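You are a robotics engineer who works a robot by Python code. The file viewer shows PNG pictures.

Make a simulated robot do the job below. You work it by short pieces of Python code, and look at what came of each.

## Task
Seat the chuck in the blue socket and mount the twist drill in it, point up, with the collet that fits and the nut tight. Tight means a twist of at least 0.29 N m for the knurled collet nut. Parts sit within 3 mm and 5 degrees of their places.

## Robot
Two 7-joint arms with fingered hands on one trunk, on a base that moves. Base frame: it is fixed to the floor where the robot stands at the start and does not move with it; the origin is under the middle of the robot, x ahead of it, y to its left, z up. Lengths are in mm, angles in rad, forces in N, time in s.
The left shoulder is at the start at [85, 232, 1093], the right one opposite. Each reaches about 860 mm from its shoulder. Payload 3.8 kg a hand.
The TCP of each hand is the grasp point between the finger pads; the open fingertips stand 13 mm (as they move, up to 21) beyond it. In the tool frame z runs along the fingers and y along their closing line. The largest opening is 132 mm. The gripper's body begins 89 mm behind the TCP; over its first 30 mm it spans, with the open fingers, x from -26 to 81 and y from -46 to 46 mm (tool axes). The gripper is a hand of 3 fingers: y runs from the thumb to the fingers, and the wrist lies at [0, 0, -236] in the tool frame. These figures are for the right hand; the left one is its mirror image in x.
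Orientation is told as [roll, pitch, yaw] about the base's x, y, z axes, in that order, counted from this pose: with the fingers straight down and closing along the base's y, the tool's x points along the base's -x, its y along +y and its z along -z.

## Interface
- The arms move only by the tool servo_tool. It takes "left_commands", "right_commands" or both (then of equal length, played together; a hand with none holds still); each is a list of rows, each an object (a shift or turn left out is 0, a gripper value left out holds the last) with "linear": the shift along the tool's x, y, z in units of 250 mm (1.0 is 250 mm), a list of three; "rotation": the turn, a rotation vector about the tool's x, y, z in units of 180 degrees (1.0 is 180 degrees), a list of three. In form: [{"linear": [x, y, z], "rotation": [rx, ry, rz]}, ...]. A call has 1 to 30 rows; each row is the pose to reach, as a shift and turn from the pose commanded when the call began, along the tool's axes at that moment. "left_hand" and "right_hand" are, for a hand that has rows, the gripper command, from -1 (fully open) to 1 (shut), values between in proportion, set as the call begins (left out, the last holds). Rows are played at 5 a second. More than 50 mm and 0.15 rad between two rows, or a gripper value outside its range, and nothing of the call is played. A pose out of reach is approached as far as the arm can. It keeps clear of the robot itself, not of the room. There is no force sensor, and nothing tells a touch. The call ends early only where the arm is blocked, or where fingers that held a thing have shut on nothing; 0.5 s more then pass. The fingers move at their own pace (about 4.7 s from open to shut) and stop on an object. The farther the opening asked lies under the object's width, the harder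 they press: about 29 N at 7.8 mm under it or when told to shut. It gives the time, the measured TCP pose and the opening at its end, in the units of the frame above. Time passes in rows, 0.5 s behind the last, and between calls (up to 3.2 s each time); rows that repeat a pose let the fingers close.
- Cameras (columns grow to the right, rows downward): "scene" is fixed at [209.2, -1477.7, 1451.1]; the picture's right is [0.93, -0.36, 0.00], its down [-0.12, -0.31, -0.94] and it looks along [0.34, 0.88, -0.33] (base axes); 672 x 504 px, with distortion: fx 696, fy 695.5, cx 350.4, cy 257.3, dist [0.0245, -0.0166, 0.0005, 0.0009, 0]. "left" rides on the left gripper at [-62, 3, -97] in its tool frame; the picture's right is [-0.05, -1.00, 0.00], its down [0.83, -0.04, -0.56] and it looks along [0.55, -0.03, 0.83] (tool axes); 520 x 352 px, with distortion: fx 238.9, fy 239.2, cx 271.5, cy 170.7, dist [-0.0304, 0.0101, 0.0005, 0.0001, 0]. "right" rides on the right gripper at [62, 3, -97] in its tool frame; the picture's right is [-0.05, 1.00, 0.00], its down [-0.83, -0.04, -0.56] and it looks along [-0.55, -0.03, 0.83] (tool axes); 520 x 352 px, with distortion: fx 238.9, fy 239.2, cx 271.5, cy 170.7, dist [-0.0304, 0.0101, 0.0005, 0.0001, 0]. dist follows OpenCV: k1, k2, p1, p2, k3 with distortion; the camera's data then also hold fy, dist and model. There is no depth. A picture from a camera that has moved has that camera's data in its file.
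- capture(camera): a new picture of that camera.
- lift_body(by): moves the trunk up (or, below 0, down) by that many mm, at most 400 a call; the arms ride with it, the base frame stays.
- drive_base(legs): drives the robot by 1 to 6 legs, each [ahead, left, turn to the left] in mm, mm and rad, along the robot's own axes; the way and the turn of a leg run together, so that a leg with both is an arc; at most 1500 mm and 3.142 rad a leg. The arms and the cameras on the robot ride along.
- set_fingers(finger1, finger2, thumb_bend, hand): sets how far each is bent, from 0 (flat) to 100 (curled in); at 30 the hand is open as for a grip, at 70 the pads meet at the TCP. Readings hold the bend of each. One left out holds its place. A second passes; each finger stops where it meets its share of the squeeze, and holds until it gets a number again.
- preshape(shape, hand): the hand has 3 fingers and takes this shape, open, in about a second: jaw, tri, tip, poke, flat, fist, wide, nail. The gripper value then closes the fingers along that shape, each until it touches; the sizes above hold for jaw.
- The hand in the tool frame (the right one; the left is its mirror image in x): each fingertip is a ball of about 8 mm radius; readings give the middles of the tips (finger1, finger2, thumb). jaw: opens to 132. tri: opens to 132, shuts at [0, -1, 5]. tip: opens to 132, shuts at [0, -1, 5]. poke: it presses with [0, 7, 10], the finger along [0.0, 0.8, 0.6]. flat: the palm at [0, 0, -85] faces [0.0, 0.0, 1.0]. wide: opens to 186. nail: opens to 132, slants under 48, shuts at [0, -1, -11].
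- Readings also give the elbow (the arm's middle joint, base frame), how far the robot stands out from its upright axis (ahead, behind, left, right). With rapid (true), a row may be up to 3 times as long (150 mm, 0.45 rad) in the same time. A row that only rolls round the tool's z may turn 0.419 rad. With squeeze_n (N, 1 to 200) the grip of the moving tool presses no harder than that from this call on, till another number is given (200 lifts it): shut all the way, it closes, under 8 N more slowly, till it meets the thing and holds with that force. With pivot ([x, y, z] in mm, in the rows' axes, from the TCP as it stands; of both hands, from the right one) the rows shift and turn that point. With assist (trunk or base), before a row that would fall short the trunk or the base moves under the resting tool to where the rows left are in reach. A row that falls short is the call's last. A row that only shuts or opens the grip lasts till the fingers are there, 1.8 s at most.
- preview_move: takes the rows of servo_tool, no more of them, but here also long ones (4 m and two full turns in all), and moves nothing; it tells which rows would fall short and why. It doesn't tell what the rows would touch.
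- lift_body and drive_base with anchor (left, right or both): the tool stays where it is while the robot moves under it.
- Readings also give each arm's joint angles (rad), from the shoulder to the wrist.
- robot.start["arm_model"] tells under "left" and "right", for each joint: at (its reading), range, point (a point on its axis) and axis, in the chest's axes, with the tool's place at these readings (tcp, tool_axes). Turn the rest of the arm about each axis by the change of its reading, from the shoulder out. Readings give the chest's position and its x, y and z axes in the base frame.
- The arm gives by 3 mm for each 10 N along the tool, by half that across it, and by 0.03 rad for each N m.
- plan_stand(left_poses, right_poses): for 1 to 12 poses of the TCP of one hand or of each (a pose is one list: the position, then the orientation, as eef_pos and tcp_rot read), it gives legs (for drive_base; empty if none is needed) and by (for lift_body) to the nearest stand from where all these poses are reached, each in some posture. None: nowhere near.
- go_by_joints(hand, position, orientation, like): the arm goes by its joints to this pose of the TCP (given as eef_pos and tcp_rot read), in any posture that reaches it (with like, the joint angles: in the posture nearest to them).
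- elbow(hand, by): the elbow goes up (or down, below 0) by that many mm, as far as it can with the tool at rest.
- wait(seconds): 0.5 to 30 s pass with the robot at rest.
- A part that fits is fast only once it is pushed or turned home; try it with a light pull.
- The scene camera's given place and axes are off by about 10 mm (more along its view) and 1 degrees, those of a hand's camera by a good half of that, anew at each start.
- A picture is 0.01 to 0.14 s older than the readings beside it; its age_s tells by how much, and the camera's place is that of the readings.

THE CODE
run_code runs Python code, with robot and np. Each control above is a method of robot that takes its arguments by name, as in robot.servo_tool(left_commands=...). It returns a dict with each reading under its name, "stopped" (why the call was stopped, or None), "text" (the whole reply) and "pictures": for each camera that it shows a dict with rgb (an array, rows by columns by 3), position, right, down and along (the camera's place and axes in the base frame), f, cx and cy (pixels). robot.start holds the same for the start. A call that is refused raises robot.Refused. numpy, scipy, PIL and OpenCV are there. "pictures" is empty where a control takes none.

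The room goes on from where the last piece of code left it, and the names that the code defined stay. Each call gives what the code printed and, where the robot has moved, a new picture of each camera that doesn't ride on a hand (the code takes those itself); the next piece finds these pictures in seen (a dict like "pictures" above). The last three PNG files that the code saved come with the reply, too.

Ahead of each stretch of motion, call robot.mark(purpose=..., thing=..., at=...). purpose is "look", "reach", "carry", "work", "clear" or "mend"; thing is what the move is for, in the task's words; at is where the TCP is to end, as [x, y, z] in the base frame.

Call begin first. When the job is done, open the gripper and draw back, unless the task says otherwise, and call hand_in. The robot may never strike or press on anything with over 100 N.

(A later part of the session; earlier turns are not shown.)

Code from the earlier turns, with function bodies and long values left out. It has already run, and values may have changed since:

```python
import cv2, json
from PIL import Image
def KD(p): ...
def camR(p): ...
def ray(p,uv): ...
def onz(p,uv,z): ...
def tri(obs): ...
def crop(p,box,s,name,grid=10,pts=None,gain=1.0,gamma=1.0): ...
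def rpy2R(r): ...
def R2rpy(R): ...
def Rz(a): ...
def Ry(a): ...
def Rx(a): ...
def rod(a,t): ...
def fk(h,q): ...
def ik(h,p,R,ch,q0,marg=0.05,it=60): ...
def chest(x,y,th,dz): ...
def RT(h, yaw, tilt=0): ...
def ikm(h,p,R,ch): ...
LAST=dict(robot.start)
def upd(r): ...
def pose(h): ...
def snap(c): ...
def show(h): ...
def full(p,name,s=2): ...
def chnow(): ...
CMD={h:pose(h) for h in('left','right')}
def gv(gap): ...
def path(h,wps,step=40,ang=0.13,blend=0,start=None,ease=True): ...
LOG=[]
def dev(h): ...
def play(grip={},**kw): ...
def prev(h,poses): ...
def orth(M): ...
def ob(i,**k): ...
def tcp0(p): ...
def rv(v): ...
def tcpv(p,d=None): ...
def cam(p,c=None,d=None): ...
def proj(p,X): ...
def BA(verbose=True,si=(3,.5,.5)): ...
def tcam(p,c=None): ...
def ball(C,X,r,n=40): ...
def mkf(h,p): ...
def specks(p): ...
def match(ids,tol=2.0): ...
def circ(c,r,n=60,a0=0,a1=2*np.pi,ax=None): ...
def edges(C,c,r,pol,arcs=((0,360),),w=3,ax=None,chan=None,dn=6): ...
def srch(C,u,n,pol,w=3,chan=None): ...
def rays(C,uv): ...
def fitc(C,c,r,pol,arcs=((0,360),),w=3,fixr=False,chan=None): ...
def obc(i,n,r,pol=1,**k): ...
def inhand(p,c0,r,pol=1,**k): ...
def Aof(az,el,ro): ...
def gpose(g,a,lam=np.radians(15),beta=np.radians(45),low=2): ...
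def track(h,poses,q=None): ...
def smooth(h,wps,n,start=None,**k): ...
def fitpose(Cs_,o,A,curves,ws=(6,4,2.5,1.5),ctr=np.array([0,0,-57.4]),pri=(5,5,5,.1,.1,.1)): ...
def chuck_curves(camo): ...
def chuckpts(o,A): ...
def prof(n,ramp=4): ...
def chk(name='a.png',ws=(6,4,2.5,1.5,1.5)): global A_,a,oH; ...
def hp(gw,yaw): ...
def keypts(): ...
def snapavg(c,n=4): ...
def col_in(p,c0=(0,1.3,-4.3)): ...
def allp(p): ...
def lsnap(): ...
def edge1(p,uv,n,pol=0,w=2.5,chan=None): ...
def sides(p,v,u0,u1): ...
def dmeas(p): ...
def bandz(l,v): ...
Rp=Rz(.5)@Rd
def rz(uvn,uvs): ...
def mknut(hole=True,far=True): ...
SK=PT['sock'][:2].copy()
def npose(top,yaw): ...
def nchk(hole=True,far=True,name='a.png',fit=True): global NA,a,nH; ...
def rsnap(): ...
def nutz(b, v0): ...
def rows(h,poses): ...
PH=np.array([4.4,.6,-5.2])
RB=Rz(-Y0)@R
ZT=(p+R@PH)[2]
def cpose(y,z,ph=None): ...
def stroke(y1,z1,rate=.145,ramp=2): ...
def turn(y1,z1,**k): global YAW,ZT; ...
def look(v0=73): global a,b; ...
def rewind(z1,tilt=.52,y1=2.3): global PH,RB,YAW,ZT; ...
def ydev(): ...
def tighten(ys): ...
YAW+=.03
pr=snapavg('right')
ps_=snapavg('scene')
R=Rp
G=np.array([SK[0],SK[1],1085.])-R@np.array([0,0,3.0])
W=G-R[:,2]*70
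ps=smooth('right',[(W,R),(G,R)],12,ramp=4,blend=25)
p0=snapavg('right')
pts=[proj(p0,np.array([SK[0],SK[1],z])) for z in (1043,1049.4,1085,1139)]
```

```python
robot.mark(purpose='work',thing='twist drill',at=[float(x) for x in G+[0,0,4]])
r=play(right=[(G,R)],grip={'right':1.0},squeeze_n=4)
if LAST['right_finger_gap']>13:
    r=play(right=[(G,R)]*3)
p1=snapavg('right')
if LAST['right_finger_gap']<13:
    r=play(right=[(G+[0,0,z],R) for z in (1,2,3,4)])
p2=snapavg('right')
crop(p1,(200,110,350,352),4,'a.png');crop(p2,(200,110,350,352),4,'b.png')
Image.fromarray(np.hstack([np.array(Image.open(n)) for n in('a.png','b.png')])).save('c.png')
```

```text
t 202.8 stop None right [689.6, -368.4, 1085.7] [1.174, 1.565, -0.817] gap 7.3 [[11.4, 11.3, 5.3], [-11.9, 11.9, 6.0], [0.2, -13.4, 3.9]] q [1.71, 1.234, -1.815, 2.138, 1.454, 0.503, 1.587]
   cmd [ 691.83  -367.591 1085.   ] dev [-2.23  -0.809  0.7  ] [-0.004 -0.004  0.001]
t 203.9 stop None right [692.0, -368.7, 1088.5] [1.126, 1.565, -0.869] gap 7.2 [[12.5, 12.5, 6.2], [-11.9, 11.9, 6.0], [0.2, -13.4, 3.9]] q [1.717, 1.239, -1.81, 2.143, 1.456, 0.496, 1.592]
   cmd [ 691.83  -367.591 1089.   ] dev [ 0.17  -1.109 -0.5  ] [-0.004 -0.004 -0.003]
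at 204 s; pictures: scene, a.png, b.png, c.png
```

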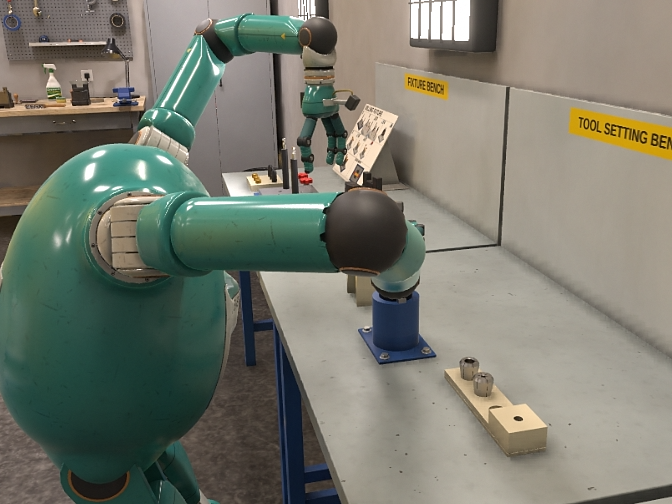

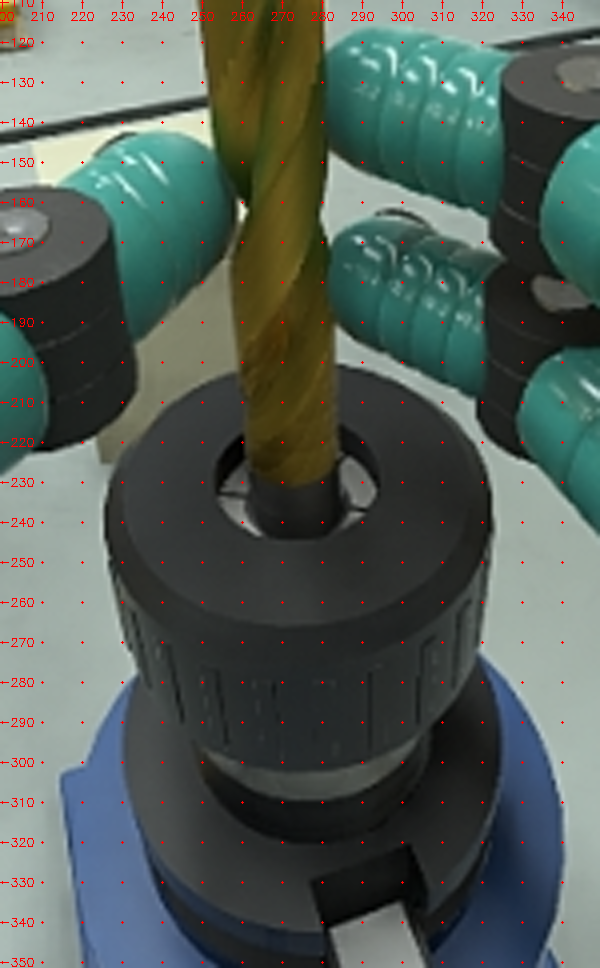

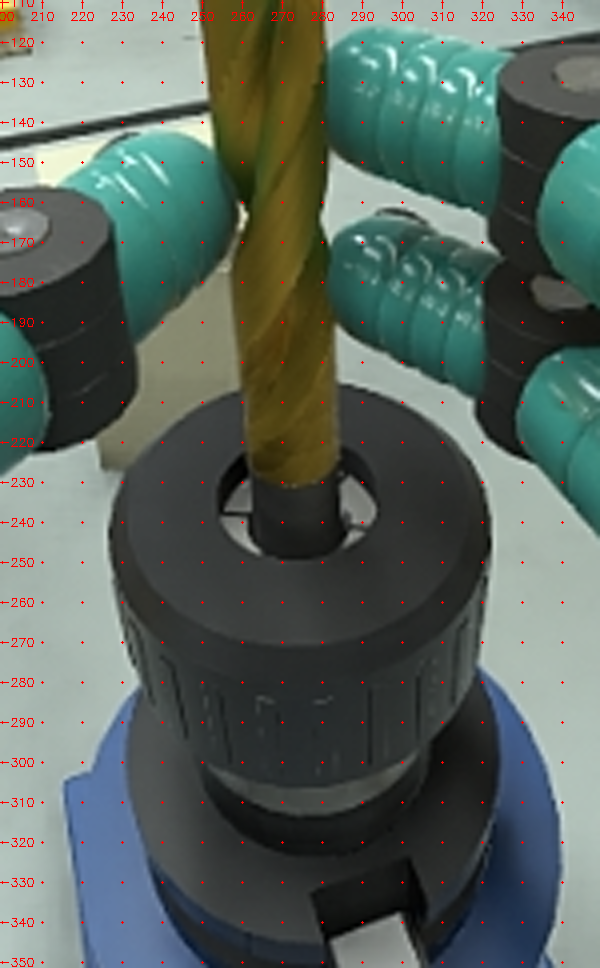

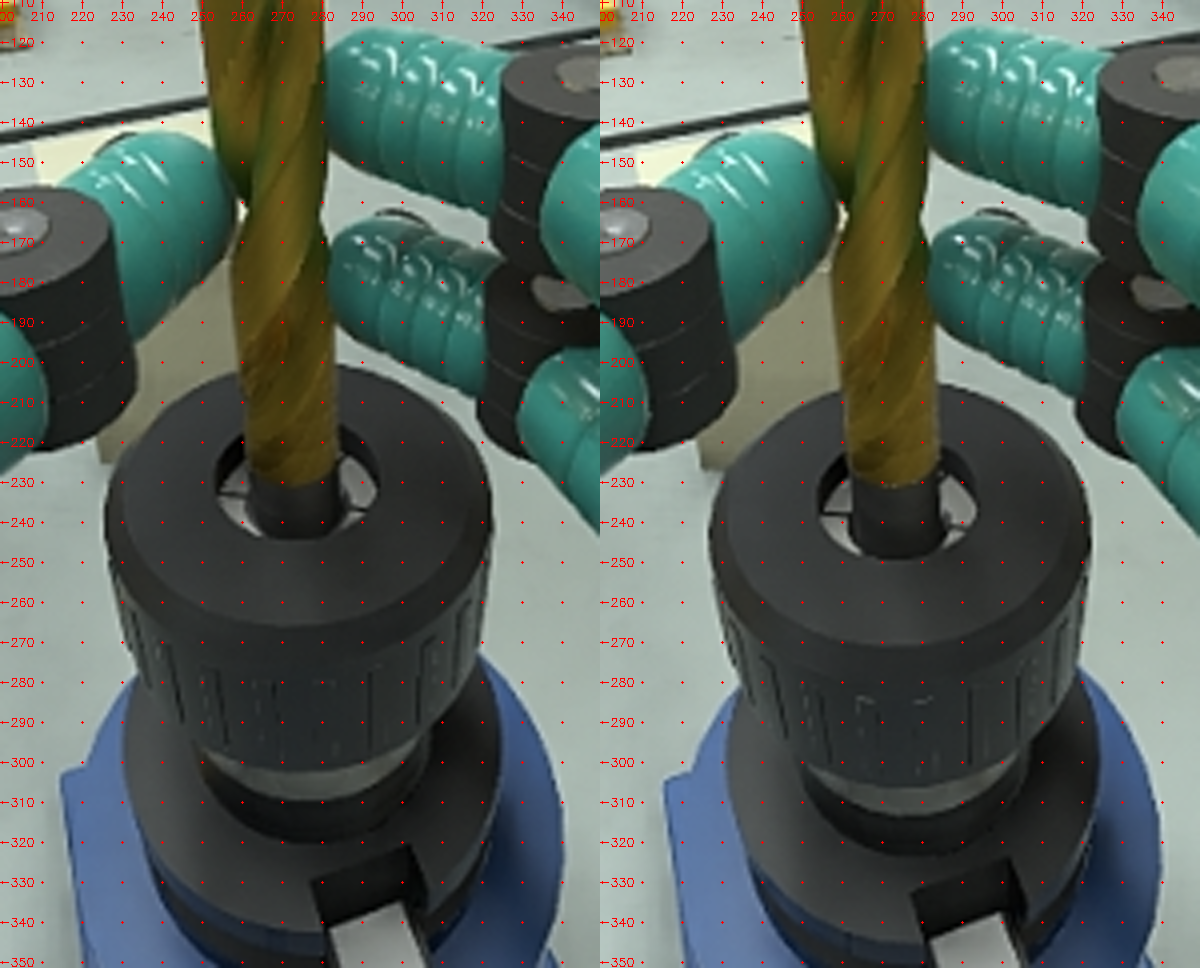

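```python
p3=snapavg('right',12)
crop(p3,(220,195,330,285),11,'a.png',gamma=.55)
crop(p0,(220,195,330,285),11,'b.png',gamma=.55)
L=[(i,c,l) for i,(h,c,l) in enumerate(LOG) if h=='left']
for i,c,l in L[-32:]:
    Rm=c[1]; yaw=np.arctan2(-Rm[0,1],Rm[1,1])
    print(i,l['t'],np.round(c[0],1),'yaw cmd %.3f'%yaw,l['left_eef_pos'],l['left_tcp_rot'],l['left_finger_gap'],l['left_joint angles'][-1])
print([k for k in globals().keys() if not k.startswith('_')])
```

```text
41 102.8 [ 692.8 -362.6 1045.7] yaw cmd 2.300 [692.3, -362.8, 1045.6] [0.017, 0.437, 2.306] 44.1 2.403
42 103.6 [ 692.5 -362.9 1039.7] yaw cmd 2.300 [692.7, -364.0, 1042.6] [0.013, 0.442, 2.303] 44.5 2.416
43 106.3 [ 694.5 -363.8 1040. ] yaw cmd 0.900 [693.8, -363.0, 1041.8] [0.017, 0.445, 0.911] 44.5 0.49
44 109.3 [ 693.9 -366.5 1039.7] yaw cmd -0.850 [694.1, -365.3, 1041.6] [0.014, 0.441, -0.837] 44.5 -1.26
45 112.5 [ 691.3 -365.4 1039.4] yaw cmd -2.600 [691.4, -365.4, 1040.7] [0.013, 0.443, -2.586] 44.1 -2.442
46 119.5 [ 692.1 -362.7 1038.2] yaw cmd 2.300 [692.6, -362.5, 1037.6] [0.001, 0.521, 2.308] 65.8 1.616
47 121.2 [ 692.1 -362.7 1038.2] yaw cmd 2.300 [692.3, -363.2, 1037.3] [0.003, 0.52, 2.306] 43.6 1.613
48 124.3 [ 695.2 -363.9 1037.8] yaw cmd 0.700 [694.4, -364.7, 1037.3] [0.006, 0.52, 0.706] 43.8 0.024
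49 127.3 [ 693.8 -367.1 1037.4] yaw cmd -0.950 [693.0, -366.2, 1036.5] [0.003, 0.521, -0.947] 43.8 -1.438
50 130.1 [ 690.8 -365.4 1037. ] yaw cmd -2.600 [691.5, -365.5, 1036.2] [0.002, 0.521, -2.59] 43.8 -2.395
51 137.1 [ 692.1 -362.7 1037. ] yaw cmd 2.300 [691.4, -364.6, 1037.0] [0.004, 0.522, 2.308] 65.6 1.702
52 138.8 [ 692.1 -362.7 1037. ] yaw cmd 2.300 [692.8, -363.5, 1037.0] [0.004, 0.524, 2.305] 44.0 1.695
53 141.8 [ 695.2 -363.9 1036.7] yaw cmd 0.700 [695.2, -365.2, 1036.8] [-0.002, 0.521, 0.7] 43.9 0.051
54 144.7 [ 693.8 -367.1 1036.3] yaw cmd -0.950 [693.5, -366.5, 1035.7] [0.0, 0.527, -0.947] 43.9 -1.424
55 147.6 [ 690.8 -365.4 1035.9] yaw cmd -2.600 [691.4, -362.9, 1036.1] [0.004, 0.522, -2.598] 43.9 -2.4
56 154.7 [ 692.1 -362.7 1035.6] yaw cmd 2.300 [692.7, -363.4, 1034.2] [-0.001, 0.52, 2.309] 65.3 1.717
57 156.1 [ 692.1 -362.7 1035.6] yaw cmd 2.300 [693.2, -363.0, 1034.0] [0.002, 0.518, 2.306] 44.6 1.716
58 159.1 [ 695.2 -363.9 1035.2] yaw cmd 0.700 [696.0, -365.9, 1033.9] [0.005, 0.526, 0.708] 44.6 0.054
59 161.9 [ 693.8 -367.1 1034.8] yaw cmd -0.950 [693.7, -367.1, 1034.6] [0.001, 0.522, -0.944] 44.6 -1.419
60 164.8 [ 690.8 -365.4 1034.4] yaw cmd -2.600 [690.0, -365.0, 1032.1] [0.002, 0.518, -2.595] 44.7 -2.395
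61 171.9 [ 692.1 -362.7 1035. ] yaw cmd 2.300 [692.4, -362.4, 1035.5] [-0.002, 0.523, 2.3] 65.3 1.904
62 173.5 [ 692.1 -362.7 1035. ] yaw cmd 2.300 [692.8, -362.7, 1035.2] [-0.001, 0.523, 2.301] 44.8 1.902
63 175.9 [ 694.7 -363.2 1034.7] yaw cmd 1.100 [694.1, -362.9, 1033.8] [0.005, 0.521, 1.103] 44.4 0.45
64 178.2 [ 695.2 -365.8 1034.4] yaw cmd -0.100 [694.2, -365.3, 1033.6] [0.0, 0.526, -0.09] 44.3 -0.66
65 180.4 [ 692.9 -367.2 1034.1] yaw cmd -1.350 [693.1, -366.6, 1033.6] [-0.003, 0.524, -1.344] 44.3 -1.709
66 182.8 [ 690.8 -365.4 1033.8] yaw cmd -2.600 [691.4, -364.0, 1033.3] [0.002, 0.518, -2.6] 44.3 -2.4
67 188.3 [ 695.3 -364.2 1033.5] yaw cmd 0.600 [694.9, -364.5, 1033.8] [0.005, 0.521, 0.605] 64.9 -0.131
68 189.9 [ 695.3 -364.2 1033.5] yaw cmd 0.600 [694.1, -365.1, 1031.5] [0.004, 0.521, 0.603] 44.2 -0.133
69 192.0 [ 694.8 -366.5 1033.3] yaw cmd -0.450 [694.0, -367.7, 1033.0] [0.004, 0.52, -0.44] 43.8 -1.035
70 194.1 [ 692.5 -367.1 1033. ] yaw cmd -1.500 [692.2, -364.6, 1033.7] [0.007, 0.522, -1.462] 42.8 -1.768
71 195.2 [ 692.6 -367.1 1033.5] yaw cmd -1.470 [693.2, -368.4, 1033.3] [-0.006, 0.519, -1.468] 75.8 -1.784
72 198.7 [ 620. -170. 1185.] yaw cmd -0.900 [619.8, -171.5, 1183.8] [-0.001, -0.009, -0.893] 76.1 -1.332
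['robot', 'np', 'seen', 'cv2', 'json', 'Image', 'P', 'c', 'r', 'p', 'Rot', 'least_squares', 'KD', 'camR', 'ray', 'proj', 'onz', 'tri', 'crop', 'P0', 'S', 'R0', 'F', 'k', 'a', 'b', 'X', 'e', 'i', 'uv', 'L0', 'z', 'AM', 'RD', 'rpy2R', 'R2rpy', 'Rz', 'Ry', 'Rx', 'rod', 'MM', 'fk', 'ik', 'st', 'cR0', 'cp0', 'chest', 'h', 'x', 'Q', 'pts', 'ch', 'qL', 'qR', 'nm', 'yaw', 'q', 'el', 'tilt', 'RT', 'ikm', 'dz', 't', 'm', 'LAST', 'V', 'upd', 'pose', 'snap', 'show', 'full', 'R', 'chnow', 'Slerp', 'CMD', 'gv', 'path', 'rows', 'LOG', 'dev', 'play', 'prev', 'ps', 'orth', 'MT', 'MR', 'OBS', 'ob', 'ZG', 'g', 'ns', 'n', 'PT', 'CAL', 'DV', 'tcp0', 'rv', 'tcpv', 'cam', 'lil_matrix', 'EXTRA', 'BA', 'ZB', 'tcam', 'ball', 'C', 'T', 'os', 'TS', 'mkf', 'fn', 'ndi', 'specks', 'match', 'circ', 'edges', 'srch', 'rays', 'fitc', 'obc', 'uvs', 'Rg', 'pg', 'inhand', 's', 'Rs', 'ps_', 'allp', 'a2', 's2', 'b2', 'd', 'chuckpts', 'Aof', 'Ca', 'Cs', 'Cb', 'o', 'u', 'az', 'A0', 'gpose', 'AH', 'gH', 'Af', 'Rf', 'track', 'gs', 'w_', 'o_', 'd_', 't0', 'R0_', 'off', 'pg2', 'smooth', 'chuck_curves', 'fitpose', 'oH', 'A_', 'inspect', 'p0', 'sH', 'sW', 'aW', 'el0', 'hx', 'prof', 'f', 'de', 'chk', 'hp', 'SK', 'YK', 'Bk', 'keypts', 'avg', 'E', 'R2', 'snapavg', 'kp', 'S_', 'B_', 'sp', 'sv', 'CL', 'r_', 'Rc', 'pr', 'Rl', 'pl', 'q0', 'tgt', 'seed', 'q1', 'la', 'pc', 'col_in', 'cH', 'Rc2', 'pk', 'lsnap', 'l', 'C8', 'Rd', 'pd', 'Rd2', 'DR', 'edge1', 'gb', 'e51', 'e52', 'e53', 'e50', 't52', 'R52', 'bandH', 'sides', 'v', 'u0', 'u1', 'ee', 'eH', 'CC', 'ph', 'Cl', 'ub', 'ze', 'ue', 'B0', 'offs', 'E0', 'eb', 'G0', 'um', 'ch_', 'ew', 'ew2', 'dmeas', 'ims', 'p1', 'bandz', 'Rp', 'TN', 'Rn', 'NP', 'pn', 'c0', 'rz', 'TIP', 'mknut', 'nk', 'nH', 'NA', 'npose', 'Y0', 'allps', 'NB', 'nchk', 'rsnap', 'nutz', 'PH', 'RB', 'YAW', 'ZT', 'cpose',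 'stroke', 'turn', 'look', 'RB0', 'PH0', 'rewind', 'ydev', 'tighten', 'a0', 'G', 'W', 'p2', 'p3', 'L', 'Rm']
at 204 s; pictures: a.png, b.png
```

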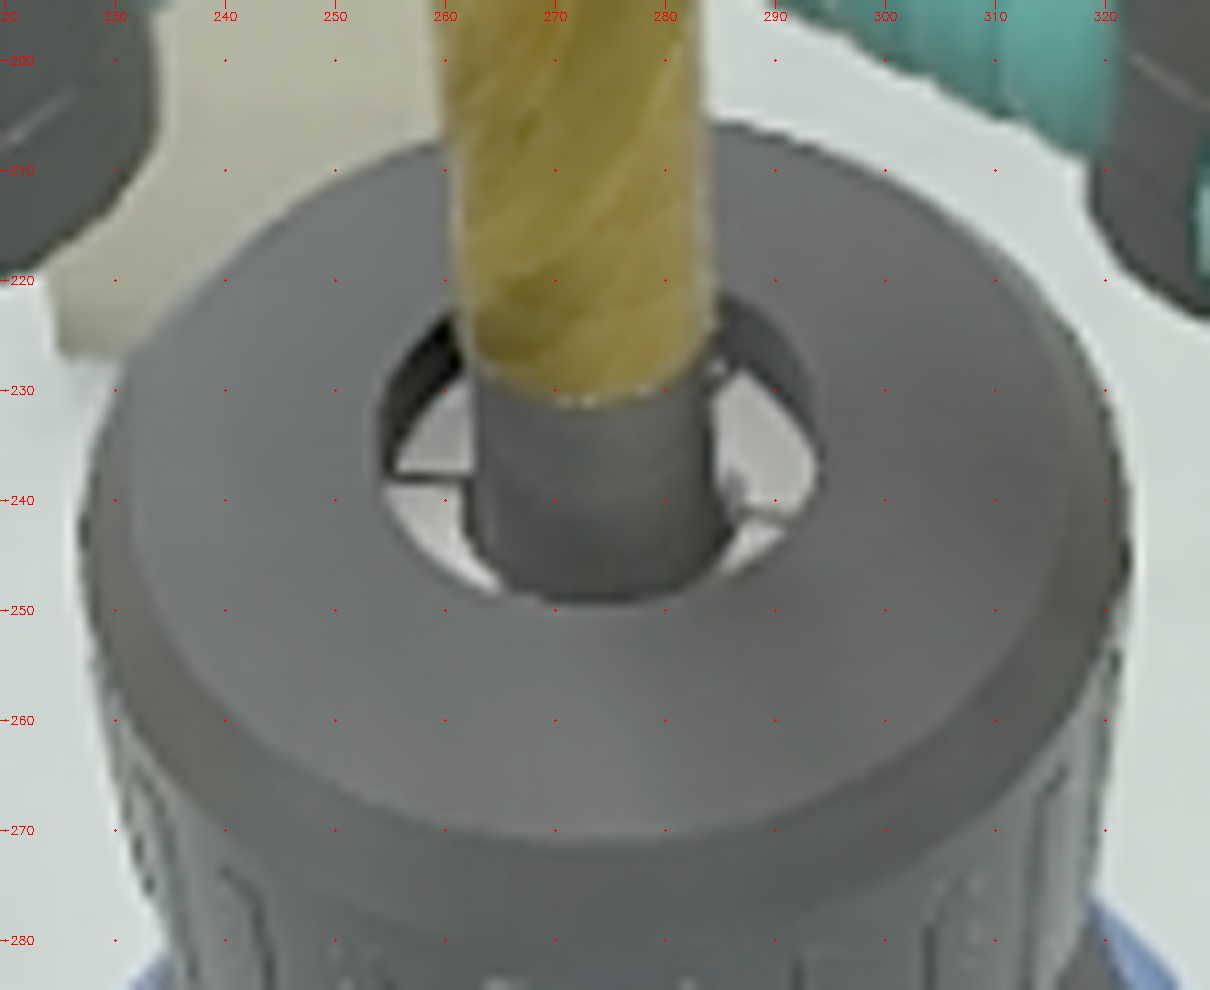

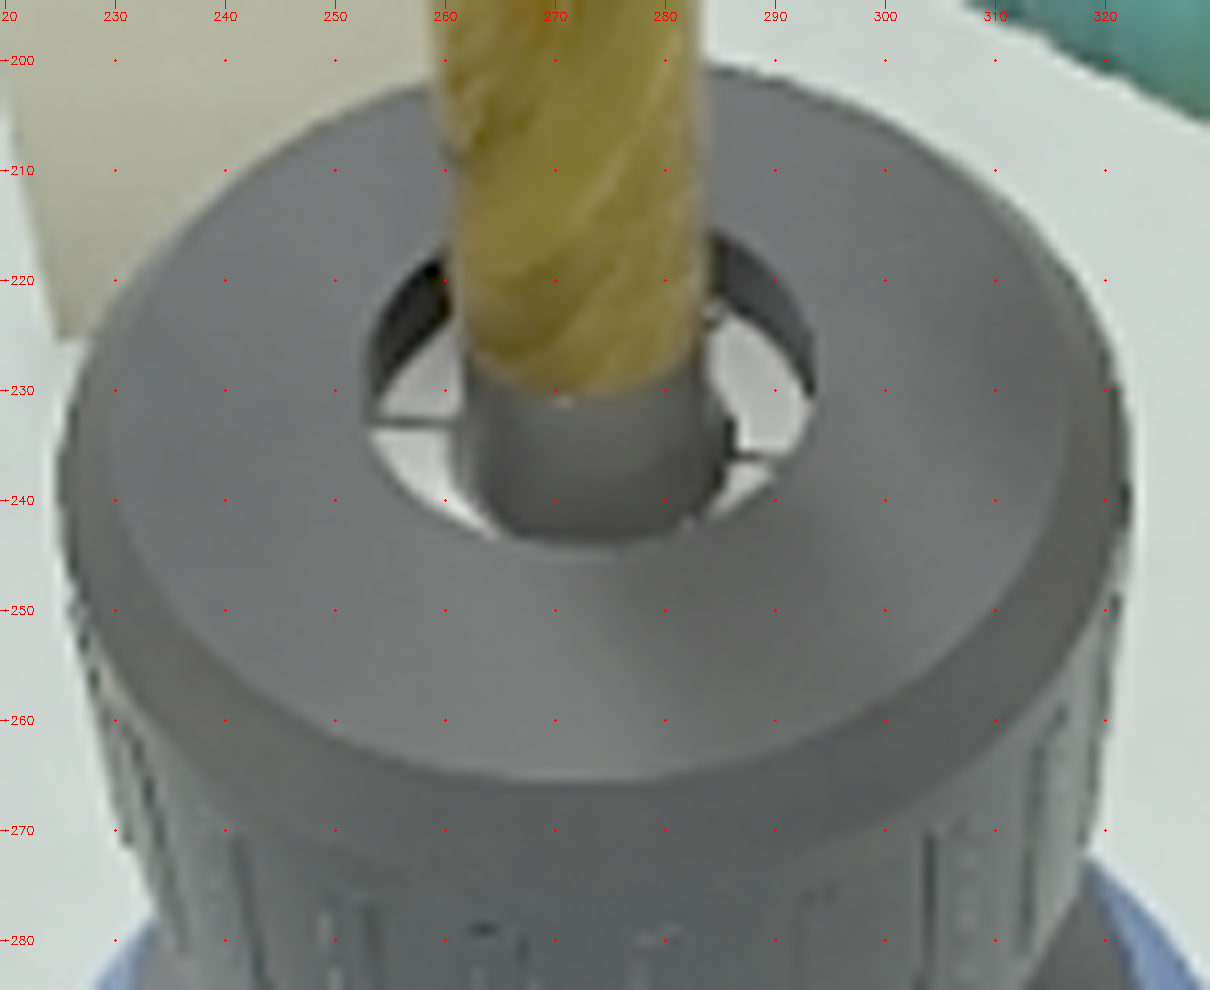

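```python
print(PH,RB,YAW,ZT)
def shift(pa,pb,box):
    x0,y0,x1,y1=box
    A=cv2.cvtColor(pa['rgb'],cv2.COLOR_RGB2GRAY).astype(np.float32);B=cv2.cvtColor(pb['rgb'],cv2.COLOR_RGB2GRAY).astype(np.float32)
    Tm=A[y0:y1,x0:x1];m=10
    X0,Y0_=max(0,x0-m),max(0,y0-m)
    res=cv2.matchTemplate(B[Y0_:y1+m,X0:x1+m],Tm,cv2.TM_CCOEFF_NORMED);_,_,_,loc=cv2.minMaxLoc(res)
    Wm=np.array([[1,0,X0+loc[0]],[0,1,Y0_+loc[1]]],np.float32)
    try: cc,Wm=cv2.findTransformECC(Tm,B,Wm,cv2.MOTION_TRANSLATION,(3,100,1e-6),None,1)
    except Exception: cc=0
    return np.round([Wm[0,2]-x0,Wm[1,2]-y0,cc],2)
BX={'far':(20,15,140,60),'tip':(248,22,276,60),'drillmid':(258,95,280,150),'band':(264,222,282,236),'nutfront':(245,255,305,278),'nutbot':(260,296,296,322),'flange':(276,316,312,334),'key':(284,336,304,343),'sock':(210,292,228,330),'finger':(290,118,330,150)}
def cmpb(pa,pb):
    for k_,b_ in BX.items(): print(k_,shift(pa,pb,b_))
print('p0->p1');cmpb(p0,p1);print('p1->p3');cmpb(p1,p3)
for z,dr in ((1043,22),(1017,25),(985,31),(975,31),(1049,6)):
    Xp=np.array([SK[0],SK[1],z])-R[:,2]*dr
    print(z,proj(p1,Xp),proj(p1,Xp-[0,0,1])-proj(p1,Xp))
```

```text
[ 6.708  0.7   -7.216] [[-0.868  0.    -0.497]
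 [ 0.     1.     0.   ]
 [ 0.497  0.    -0.868]] -1.47 1042.6195066023583
p0->p1
far [-0.09  0.19  0.98]
tip [-1.49  0.85  0.99]
drillmid [-0.75 -0.23  0.86]
band [ 0.47 -0.43  0.9 ]
nutfront [0.86 0.37 0.94]
nutbot [0.68 0.19 0.99]
flange [0.48 0.11 0.98]
key [0.5  0.21 0.99]
sock [0.34 0.17 0.99]
finger [-4.71 10.51  0.46]
p1->p3
far [0.23 0.32 0.98]
tip [0.5  0.59 0.99]
drillmid [0.13 0.77 0.97]
band [0.2  0.44 0.97]
nutfront [0.54 4.92 0.97]
nutbot [0.16 3.55 0.97]
flange [-0.02  3.26  0.97]
key [-0.06  2.73  0.98]
sock [0.81 1.98 0.98]
finger [-0.32 -0.06  0.95]
1043 [[276.441 254.881]] [[0.067 1.199]]
1017 [[278.127 287.745]] [[0.054 0.952]]
985 [[279.924 324.653]] [[0.042 0.726]]
975 [[280.334 331.673]] [[0.039 0.674]]
1049 [[275.58  224.139]] [[0.066 1.244]]
at 204 s; pictures: none, as the robot has not moved
```

```python
robot.mark(purpose='work',thing='twist drill',at=[float(x) for x in G-[0,0,4.5]])
r=play(right=[(G+[0,0,z],R) for z in (3,1.5,0,-1.5,-3,-4.5)],grip={'right':1.0},squeeze_n=22)
p4=snapavg('right',8)
print('p1->p4');cmpb(p1,p4)
crop(p1,(200,110,350,352),4,'a.png',gamma=.7);crop(p4,(200,110,350,352),4,'b.png',gamma=.7)
Image.fromarray(np.hstack([np.array(Image.open(n)) for n in('a.png','b.png')])).save('c.png')
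import os;os.remove('a.png');os.remove('b.png')
```

```text
t 205.4 stop None right [691.3, -367.1, 1083.9] [2.179, 1.562, 0.186] gap 6.2 [[11.9, 11.3, 5.4], [-11.5, 10.7, 5.4], [0.3, -11.1, 4.4]] q [1.7, 1.227, -1.81, 2.133, 1.452, 0.51, 1.581]
   cmd [ 691.83  -367.591 1080.5  ] dev [-0.53   0.491  3.4  ] [ 0.002 -0.009 -0.001]
p1->p4
far [0.85 1.47 0.97]
tip [ 2.36 -1.39  0.99]
drillmid [1.28 0.18 0.95]
band [0.92 0.76 0.93]
nutfront [0.44 1.68 0.97]
nutbot [0.02 2.39 0.98]
flange [0.28 2.46 0.97]
key [0.42 2.71 0.98]
sock [-0.67  2.05  0.98]
finger [-2.21  0.25  0.95]
at 205 s; pictures: scene, c.png
```

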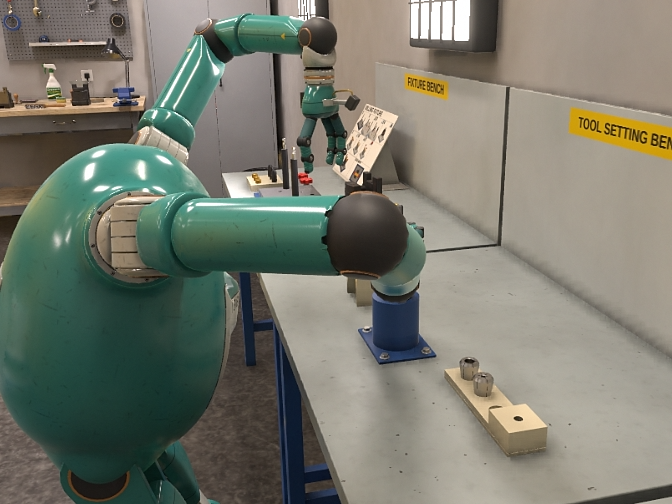

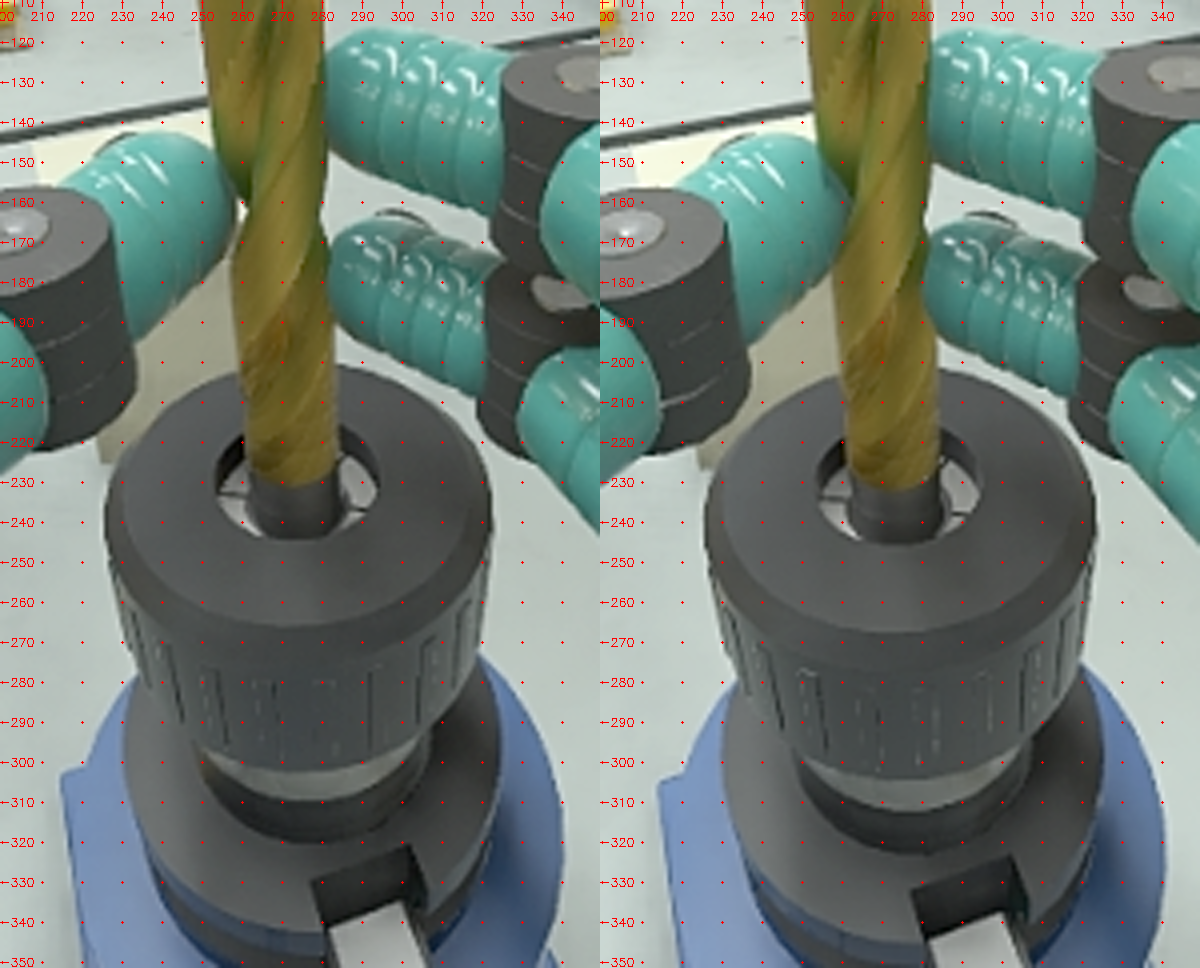

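```python
PK=np.array([645.,-570.,1020.])
robot.mark(purpose='clear',thing='twist drill',at=[float(x) for x in PK])
Gs=(G-[0,0,1.0],Rp)
ps=[(G-[0,0,2.5],Rp),Gs]+smooth('right',[(G-Rp[:,2]*70,Rp),(PK,Rp)],11,start=Gs,ramp=4,blend=25)
if prev('right',ps).startswith('every'):
    r=play(right=ps,grip={'right':gv(50)})
b=rsnap();print(nutz(b,77));crop(b,(190,0,290,130),8,'b.png',gamma=.7)
YAW=-0.9
ps=smooth('left',[cpose(YAW,1197),cpose(YAW,ZT)],17,ramp=4,blend=20)
for x_ in ps: print(np.round(x_[0],0),np.round(x_[1][:,2],2))
ok=prev('left',ps).startswith('every')
```

```text
every row is in reach
right fingertips at the last pose, as now bent (base frame): [[656.0, -570.0, 1032.0], [656.0, -570.0, 1008.0], [636.0, -562.0, 1020.0]]
t 208.3 stop None right [643.6, -570.1, 1020.4] [1.248, 1.565, -0.74] gap 48.9 [[11.8, 33.1, 6.5], [-11.0, 32.8, 6.6], [-0.3, -33.6, 4.3]] q [1.648, 1.574, -2.145, 1.93, 0.754, 0.986, 2.072]
   cmd [ 645. -570. 1020.] dev [-1.4 -0.1  0.4] [-0.004 -0.004  0.004]
(np.float64(78.53), np.float64(1016.68))
[ 622. -176. 1185.] [-0.01  0.01 -1.  ]
[ 627. -188. 1185.] [-0.03  0.04 -1.  ]
[ 634. -207. 1185.] [-0.06  0.08 -1.  ]
[ 643. -231. 1186.] [-0.1   0.13 -0.99]
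[ 652. -255. 1186.] [-0.14  0.18 -0.97]
[ 661. -280. 1186.] [-0.18  0.22 -0.96]
[ 670. -304. 1187.] [-0.22  0.27 -0.94]
[ 679. -329. 1187.] [-0.25  0.32 -0.91]
[ 688. -352. 1187.] [-0.29  0.36 -0.89]
[ 693. -366. 1175.] [-0.31  0.39 -0.87]
[ 694. -367. 1150.] [-0.31  0.39 -0.87]
[ 694. -367. 1124.] [-0.31  0.39 -0.87]
[ 694. -367. 1098.] [-0.31  0.39 -0.87]
[ 694. -367. 1072.] [-0.31  0.39 -0.87]
[ 694. -367. 1053.] [-0.31  0.39 -0.87]
[ 694. -367. 1040.] [-0.31  0.39 -0.87]
[ 694. -367. 1033.] [-0.31  0.39 -0.87]
left hand would fall short: row 10 (row 10: joint 3, 6 at its end (1 is at the shoulder); short by 13.0 mm and 0.035 rad; another posture of the arm reaches the last pose; with assist the robot looks for a place from which the rows are in reach)
left fingertips at the last pose, as now bent (base frame): [[734.0, -345.0, 1021.0], [722.0, -329.0, 1034.0], [656.0, -396.0, 1029.0]]
at 208 s; pictures: scene, b.png
```

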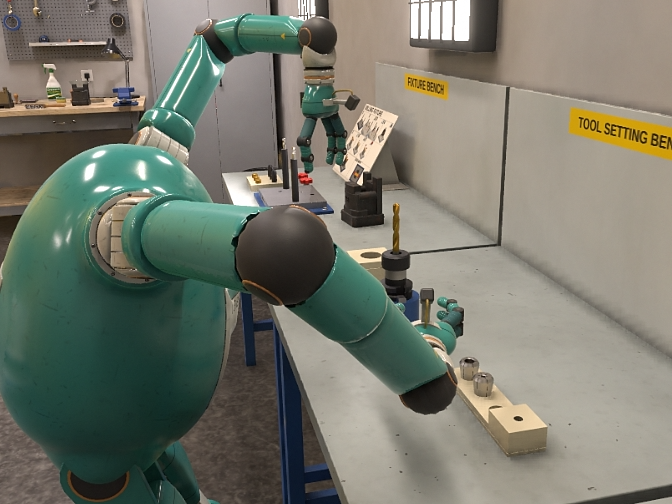

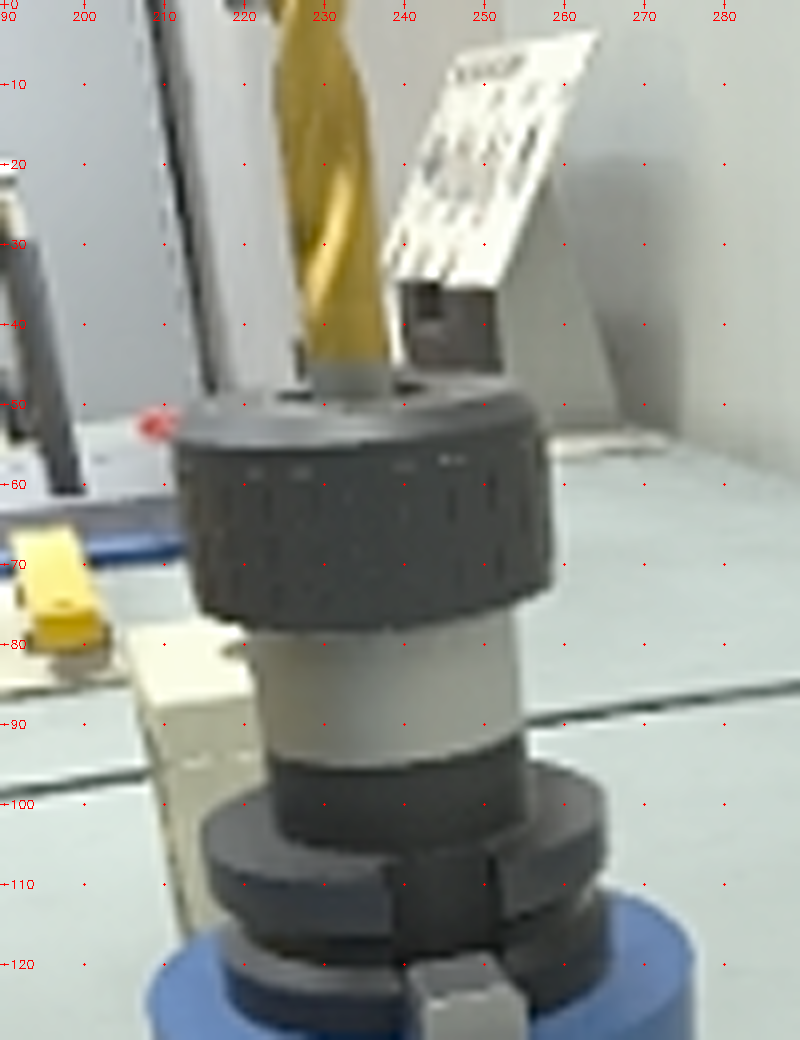

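```python
def appr(y,t_top=.15,y_top=None,n=17):
    y_top=y if y_top is None else y_top
    top=(np.array([SK[0],SK[1],1183.]),Rz(y_top)@RT('left',0,t_top))
    return smooth('left',[top,cpose(y,1092),cpose(y,ZT)],n,ramp=4,blend=20)
for y,yt in ((-.9,-.9),(-.5,-.6),(0,-.3),(-1.4,-1.2)):
    print(y);ps=appr(y);prev('left',ps+[cpose(y+d_,ZT) for d_ in (.3,.6,1.0,.6,.3,0,-.3,-.6)])
```

```text
-0.9
every row is in reach
left fingertips at the last pose, as now bent (base frame): [[739.0, -372.0, 1021.0], [737.0, -351.0, 1034.0], [645.0, -369.0, 1029.0]]
-0.5
every row is in reach
left fingertips at the last pose, as now bent (base frame): [[738.0, -353.0, 1021.0], [728.0, -335.0, 1034.0], [650.0, -388.0, 1029.0]]
0
every row is in reach
left fingertips at the last pose, as now bent (base frame): [[726.0, -333.0, 1021.0], [709.0, -322.0, 1034.0], [666.0, -405.0, 1029.0]]
-1.4
every row is in reach
left fingertips at the last pose, as now bent (base frame): [[730.0, -393.0, 1021.0], [738.0, -374.0, 1034.0], [649.0, -346.0, 1029.0]]
at 208 s; pictures: scene
```

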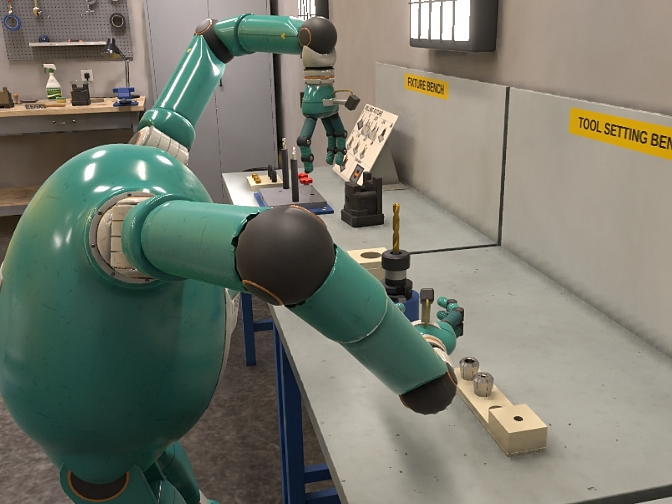

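```python
YAW=-.9;ZT=1044.5
ps=appr(YAW)
robot.mark(purpose='reach',thing='knurled collet nut',at=[float(x) for x in ps[-1][0]])
if prev('left',ps).startswith('every'):
    r=play(left=ps,grip={'left':gv(64)})
    d0=ydev();n0=snapavg('left',8)
    if not r['stopped']:
        r=play(left=[CMD['left']],grip={'left':1},squeeze_n=24)
        d1=ydev();n1=snapavg('left',8)
crop(n0,(170,40,400,260),5,'a.png',gamma=.6,gain=1.3,grid=20);crop(n1,(170,40,400,260),5,'b.png',gamma=.6,gain=1.3,grid=20)
```

```text
every row is in reach
left fingertips at the last pose, as now bent (base frame): [[734.0, -345.0, 1023.0], [722.0, -329.0, 1036.0], [656.0, -396.0, 1031.0]]
t 212.0 stop None left [694.1, -367.0, 1034.9] [-0.003, 0.52, -0.898] gap 63.4 [[-11.9, 39.5, 4.9], [12.0, 39.8, 5.9], [0.6, -41.0, 4.4]] q [2.182, 0.234, -1.941, 0.867, -0.757, 1.85, -1.463]
   cmd [ 693.897 -367.04  1034.905] dev [ 0.203  0.04  -0.005] [-0.002  0.002  0.003]
   ydev 0.0041 dz -0.1
t 213.5 stop None left [693.9, -367.1, 1034.9] [-0.003, 0.519, -0.898] gap 44.4 [[-12.0, 30.6, 5.1], [11.6, 31.2, 4.5], [-0.2, -29.0, 3.7]] q [2.183, 0.236, -1.939, 0.871, -0.757, 1.848, -1.461]
   cmd [ 693.897 -367.04  1034.905] dev [ 0.003 -0.06  -0.005] [-0.002  0.001  0.003]
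   ydev 0.0041 dz -0.1
at 214 s; pictures: scene, a.png, b.png
```

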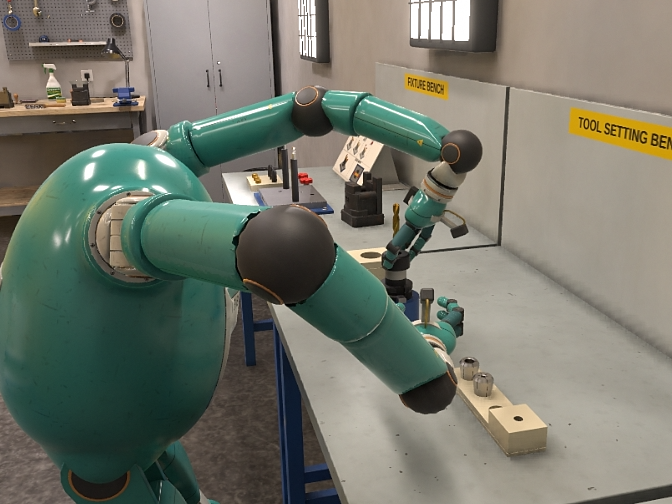

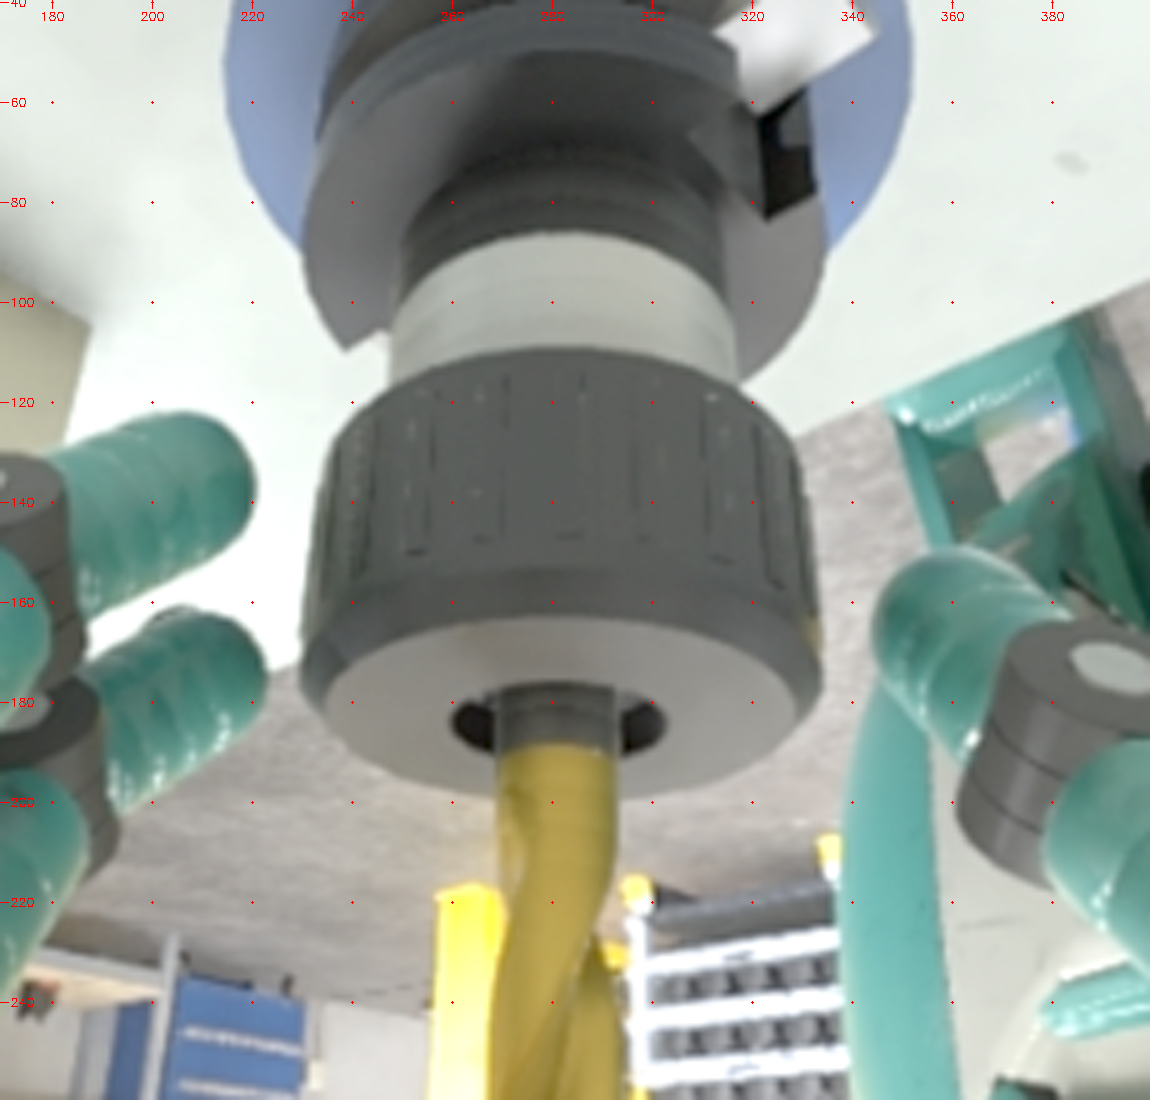

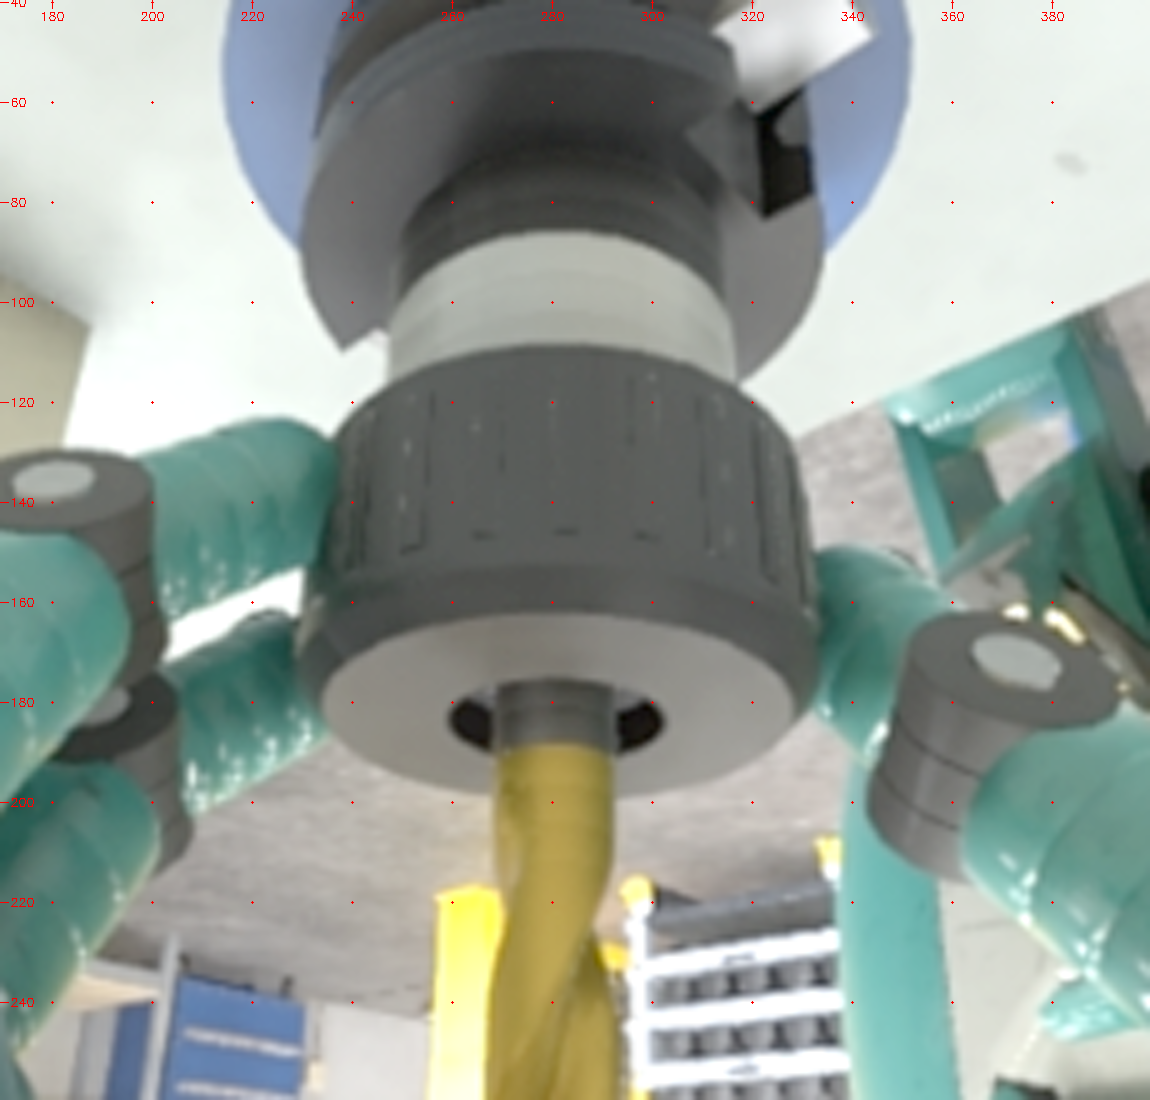

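```python
robot.mark(purpose='mend',thing='knurled collet nut',at=[float(x) for x in cpose(-.65,ZT)[0]])
NS=[(YAW,d1,n1)]
def st_(y,**k):
    r=turn(y,ZT-(YAW-y)*1.5/2/np.pi,**k)
    if r is None: return None
    d=ydev();NS.append((YAW,d,snapavg('left',8)));return d
def strip(idx,name='c.png'):
    o=[]
    for i in idx:
        crop(NS[i][2],(195,55,375,195),6,'t.png',gamma=.8,gain=2.2,grid=20);o.append(np.array(Image.open('t.png')))
    os.remove('t.png');Image.fromarray(np.vstack(o)).save(name)
st_(-.65,rate=.09)
strip([0,1])
```

```text
every row is in reach
left fingertips at the last pose, as now bent (base frame): [[719.0, -347.0, 1024.0], [703.0, -335.0, 1036.0], [675.0, -389.0, 1031.0]]
t 214.7 stop None left [695.7, -368.5, 1033.4] [0.001, 0.516, -0.666] gap 44.2 [[-11.8, 29.0, 4.1], [11.9, 30.2, 5.2], [0.9, -30.2, 4.5]] q [2.161, 0.255, -1.969, 0.826, -0.661, 1.841, -1.297]
   cmd [ 694.412 -366.764 1034.965] dev [ 1.288 -1.736 -1.565] [-0.002 -0.004 -0.016]
   ydev -0.0163 dz -1.0
at 215 s; pictures: scene, c.png
```

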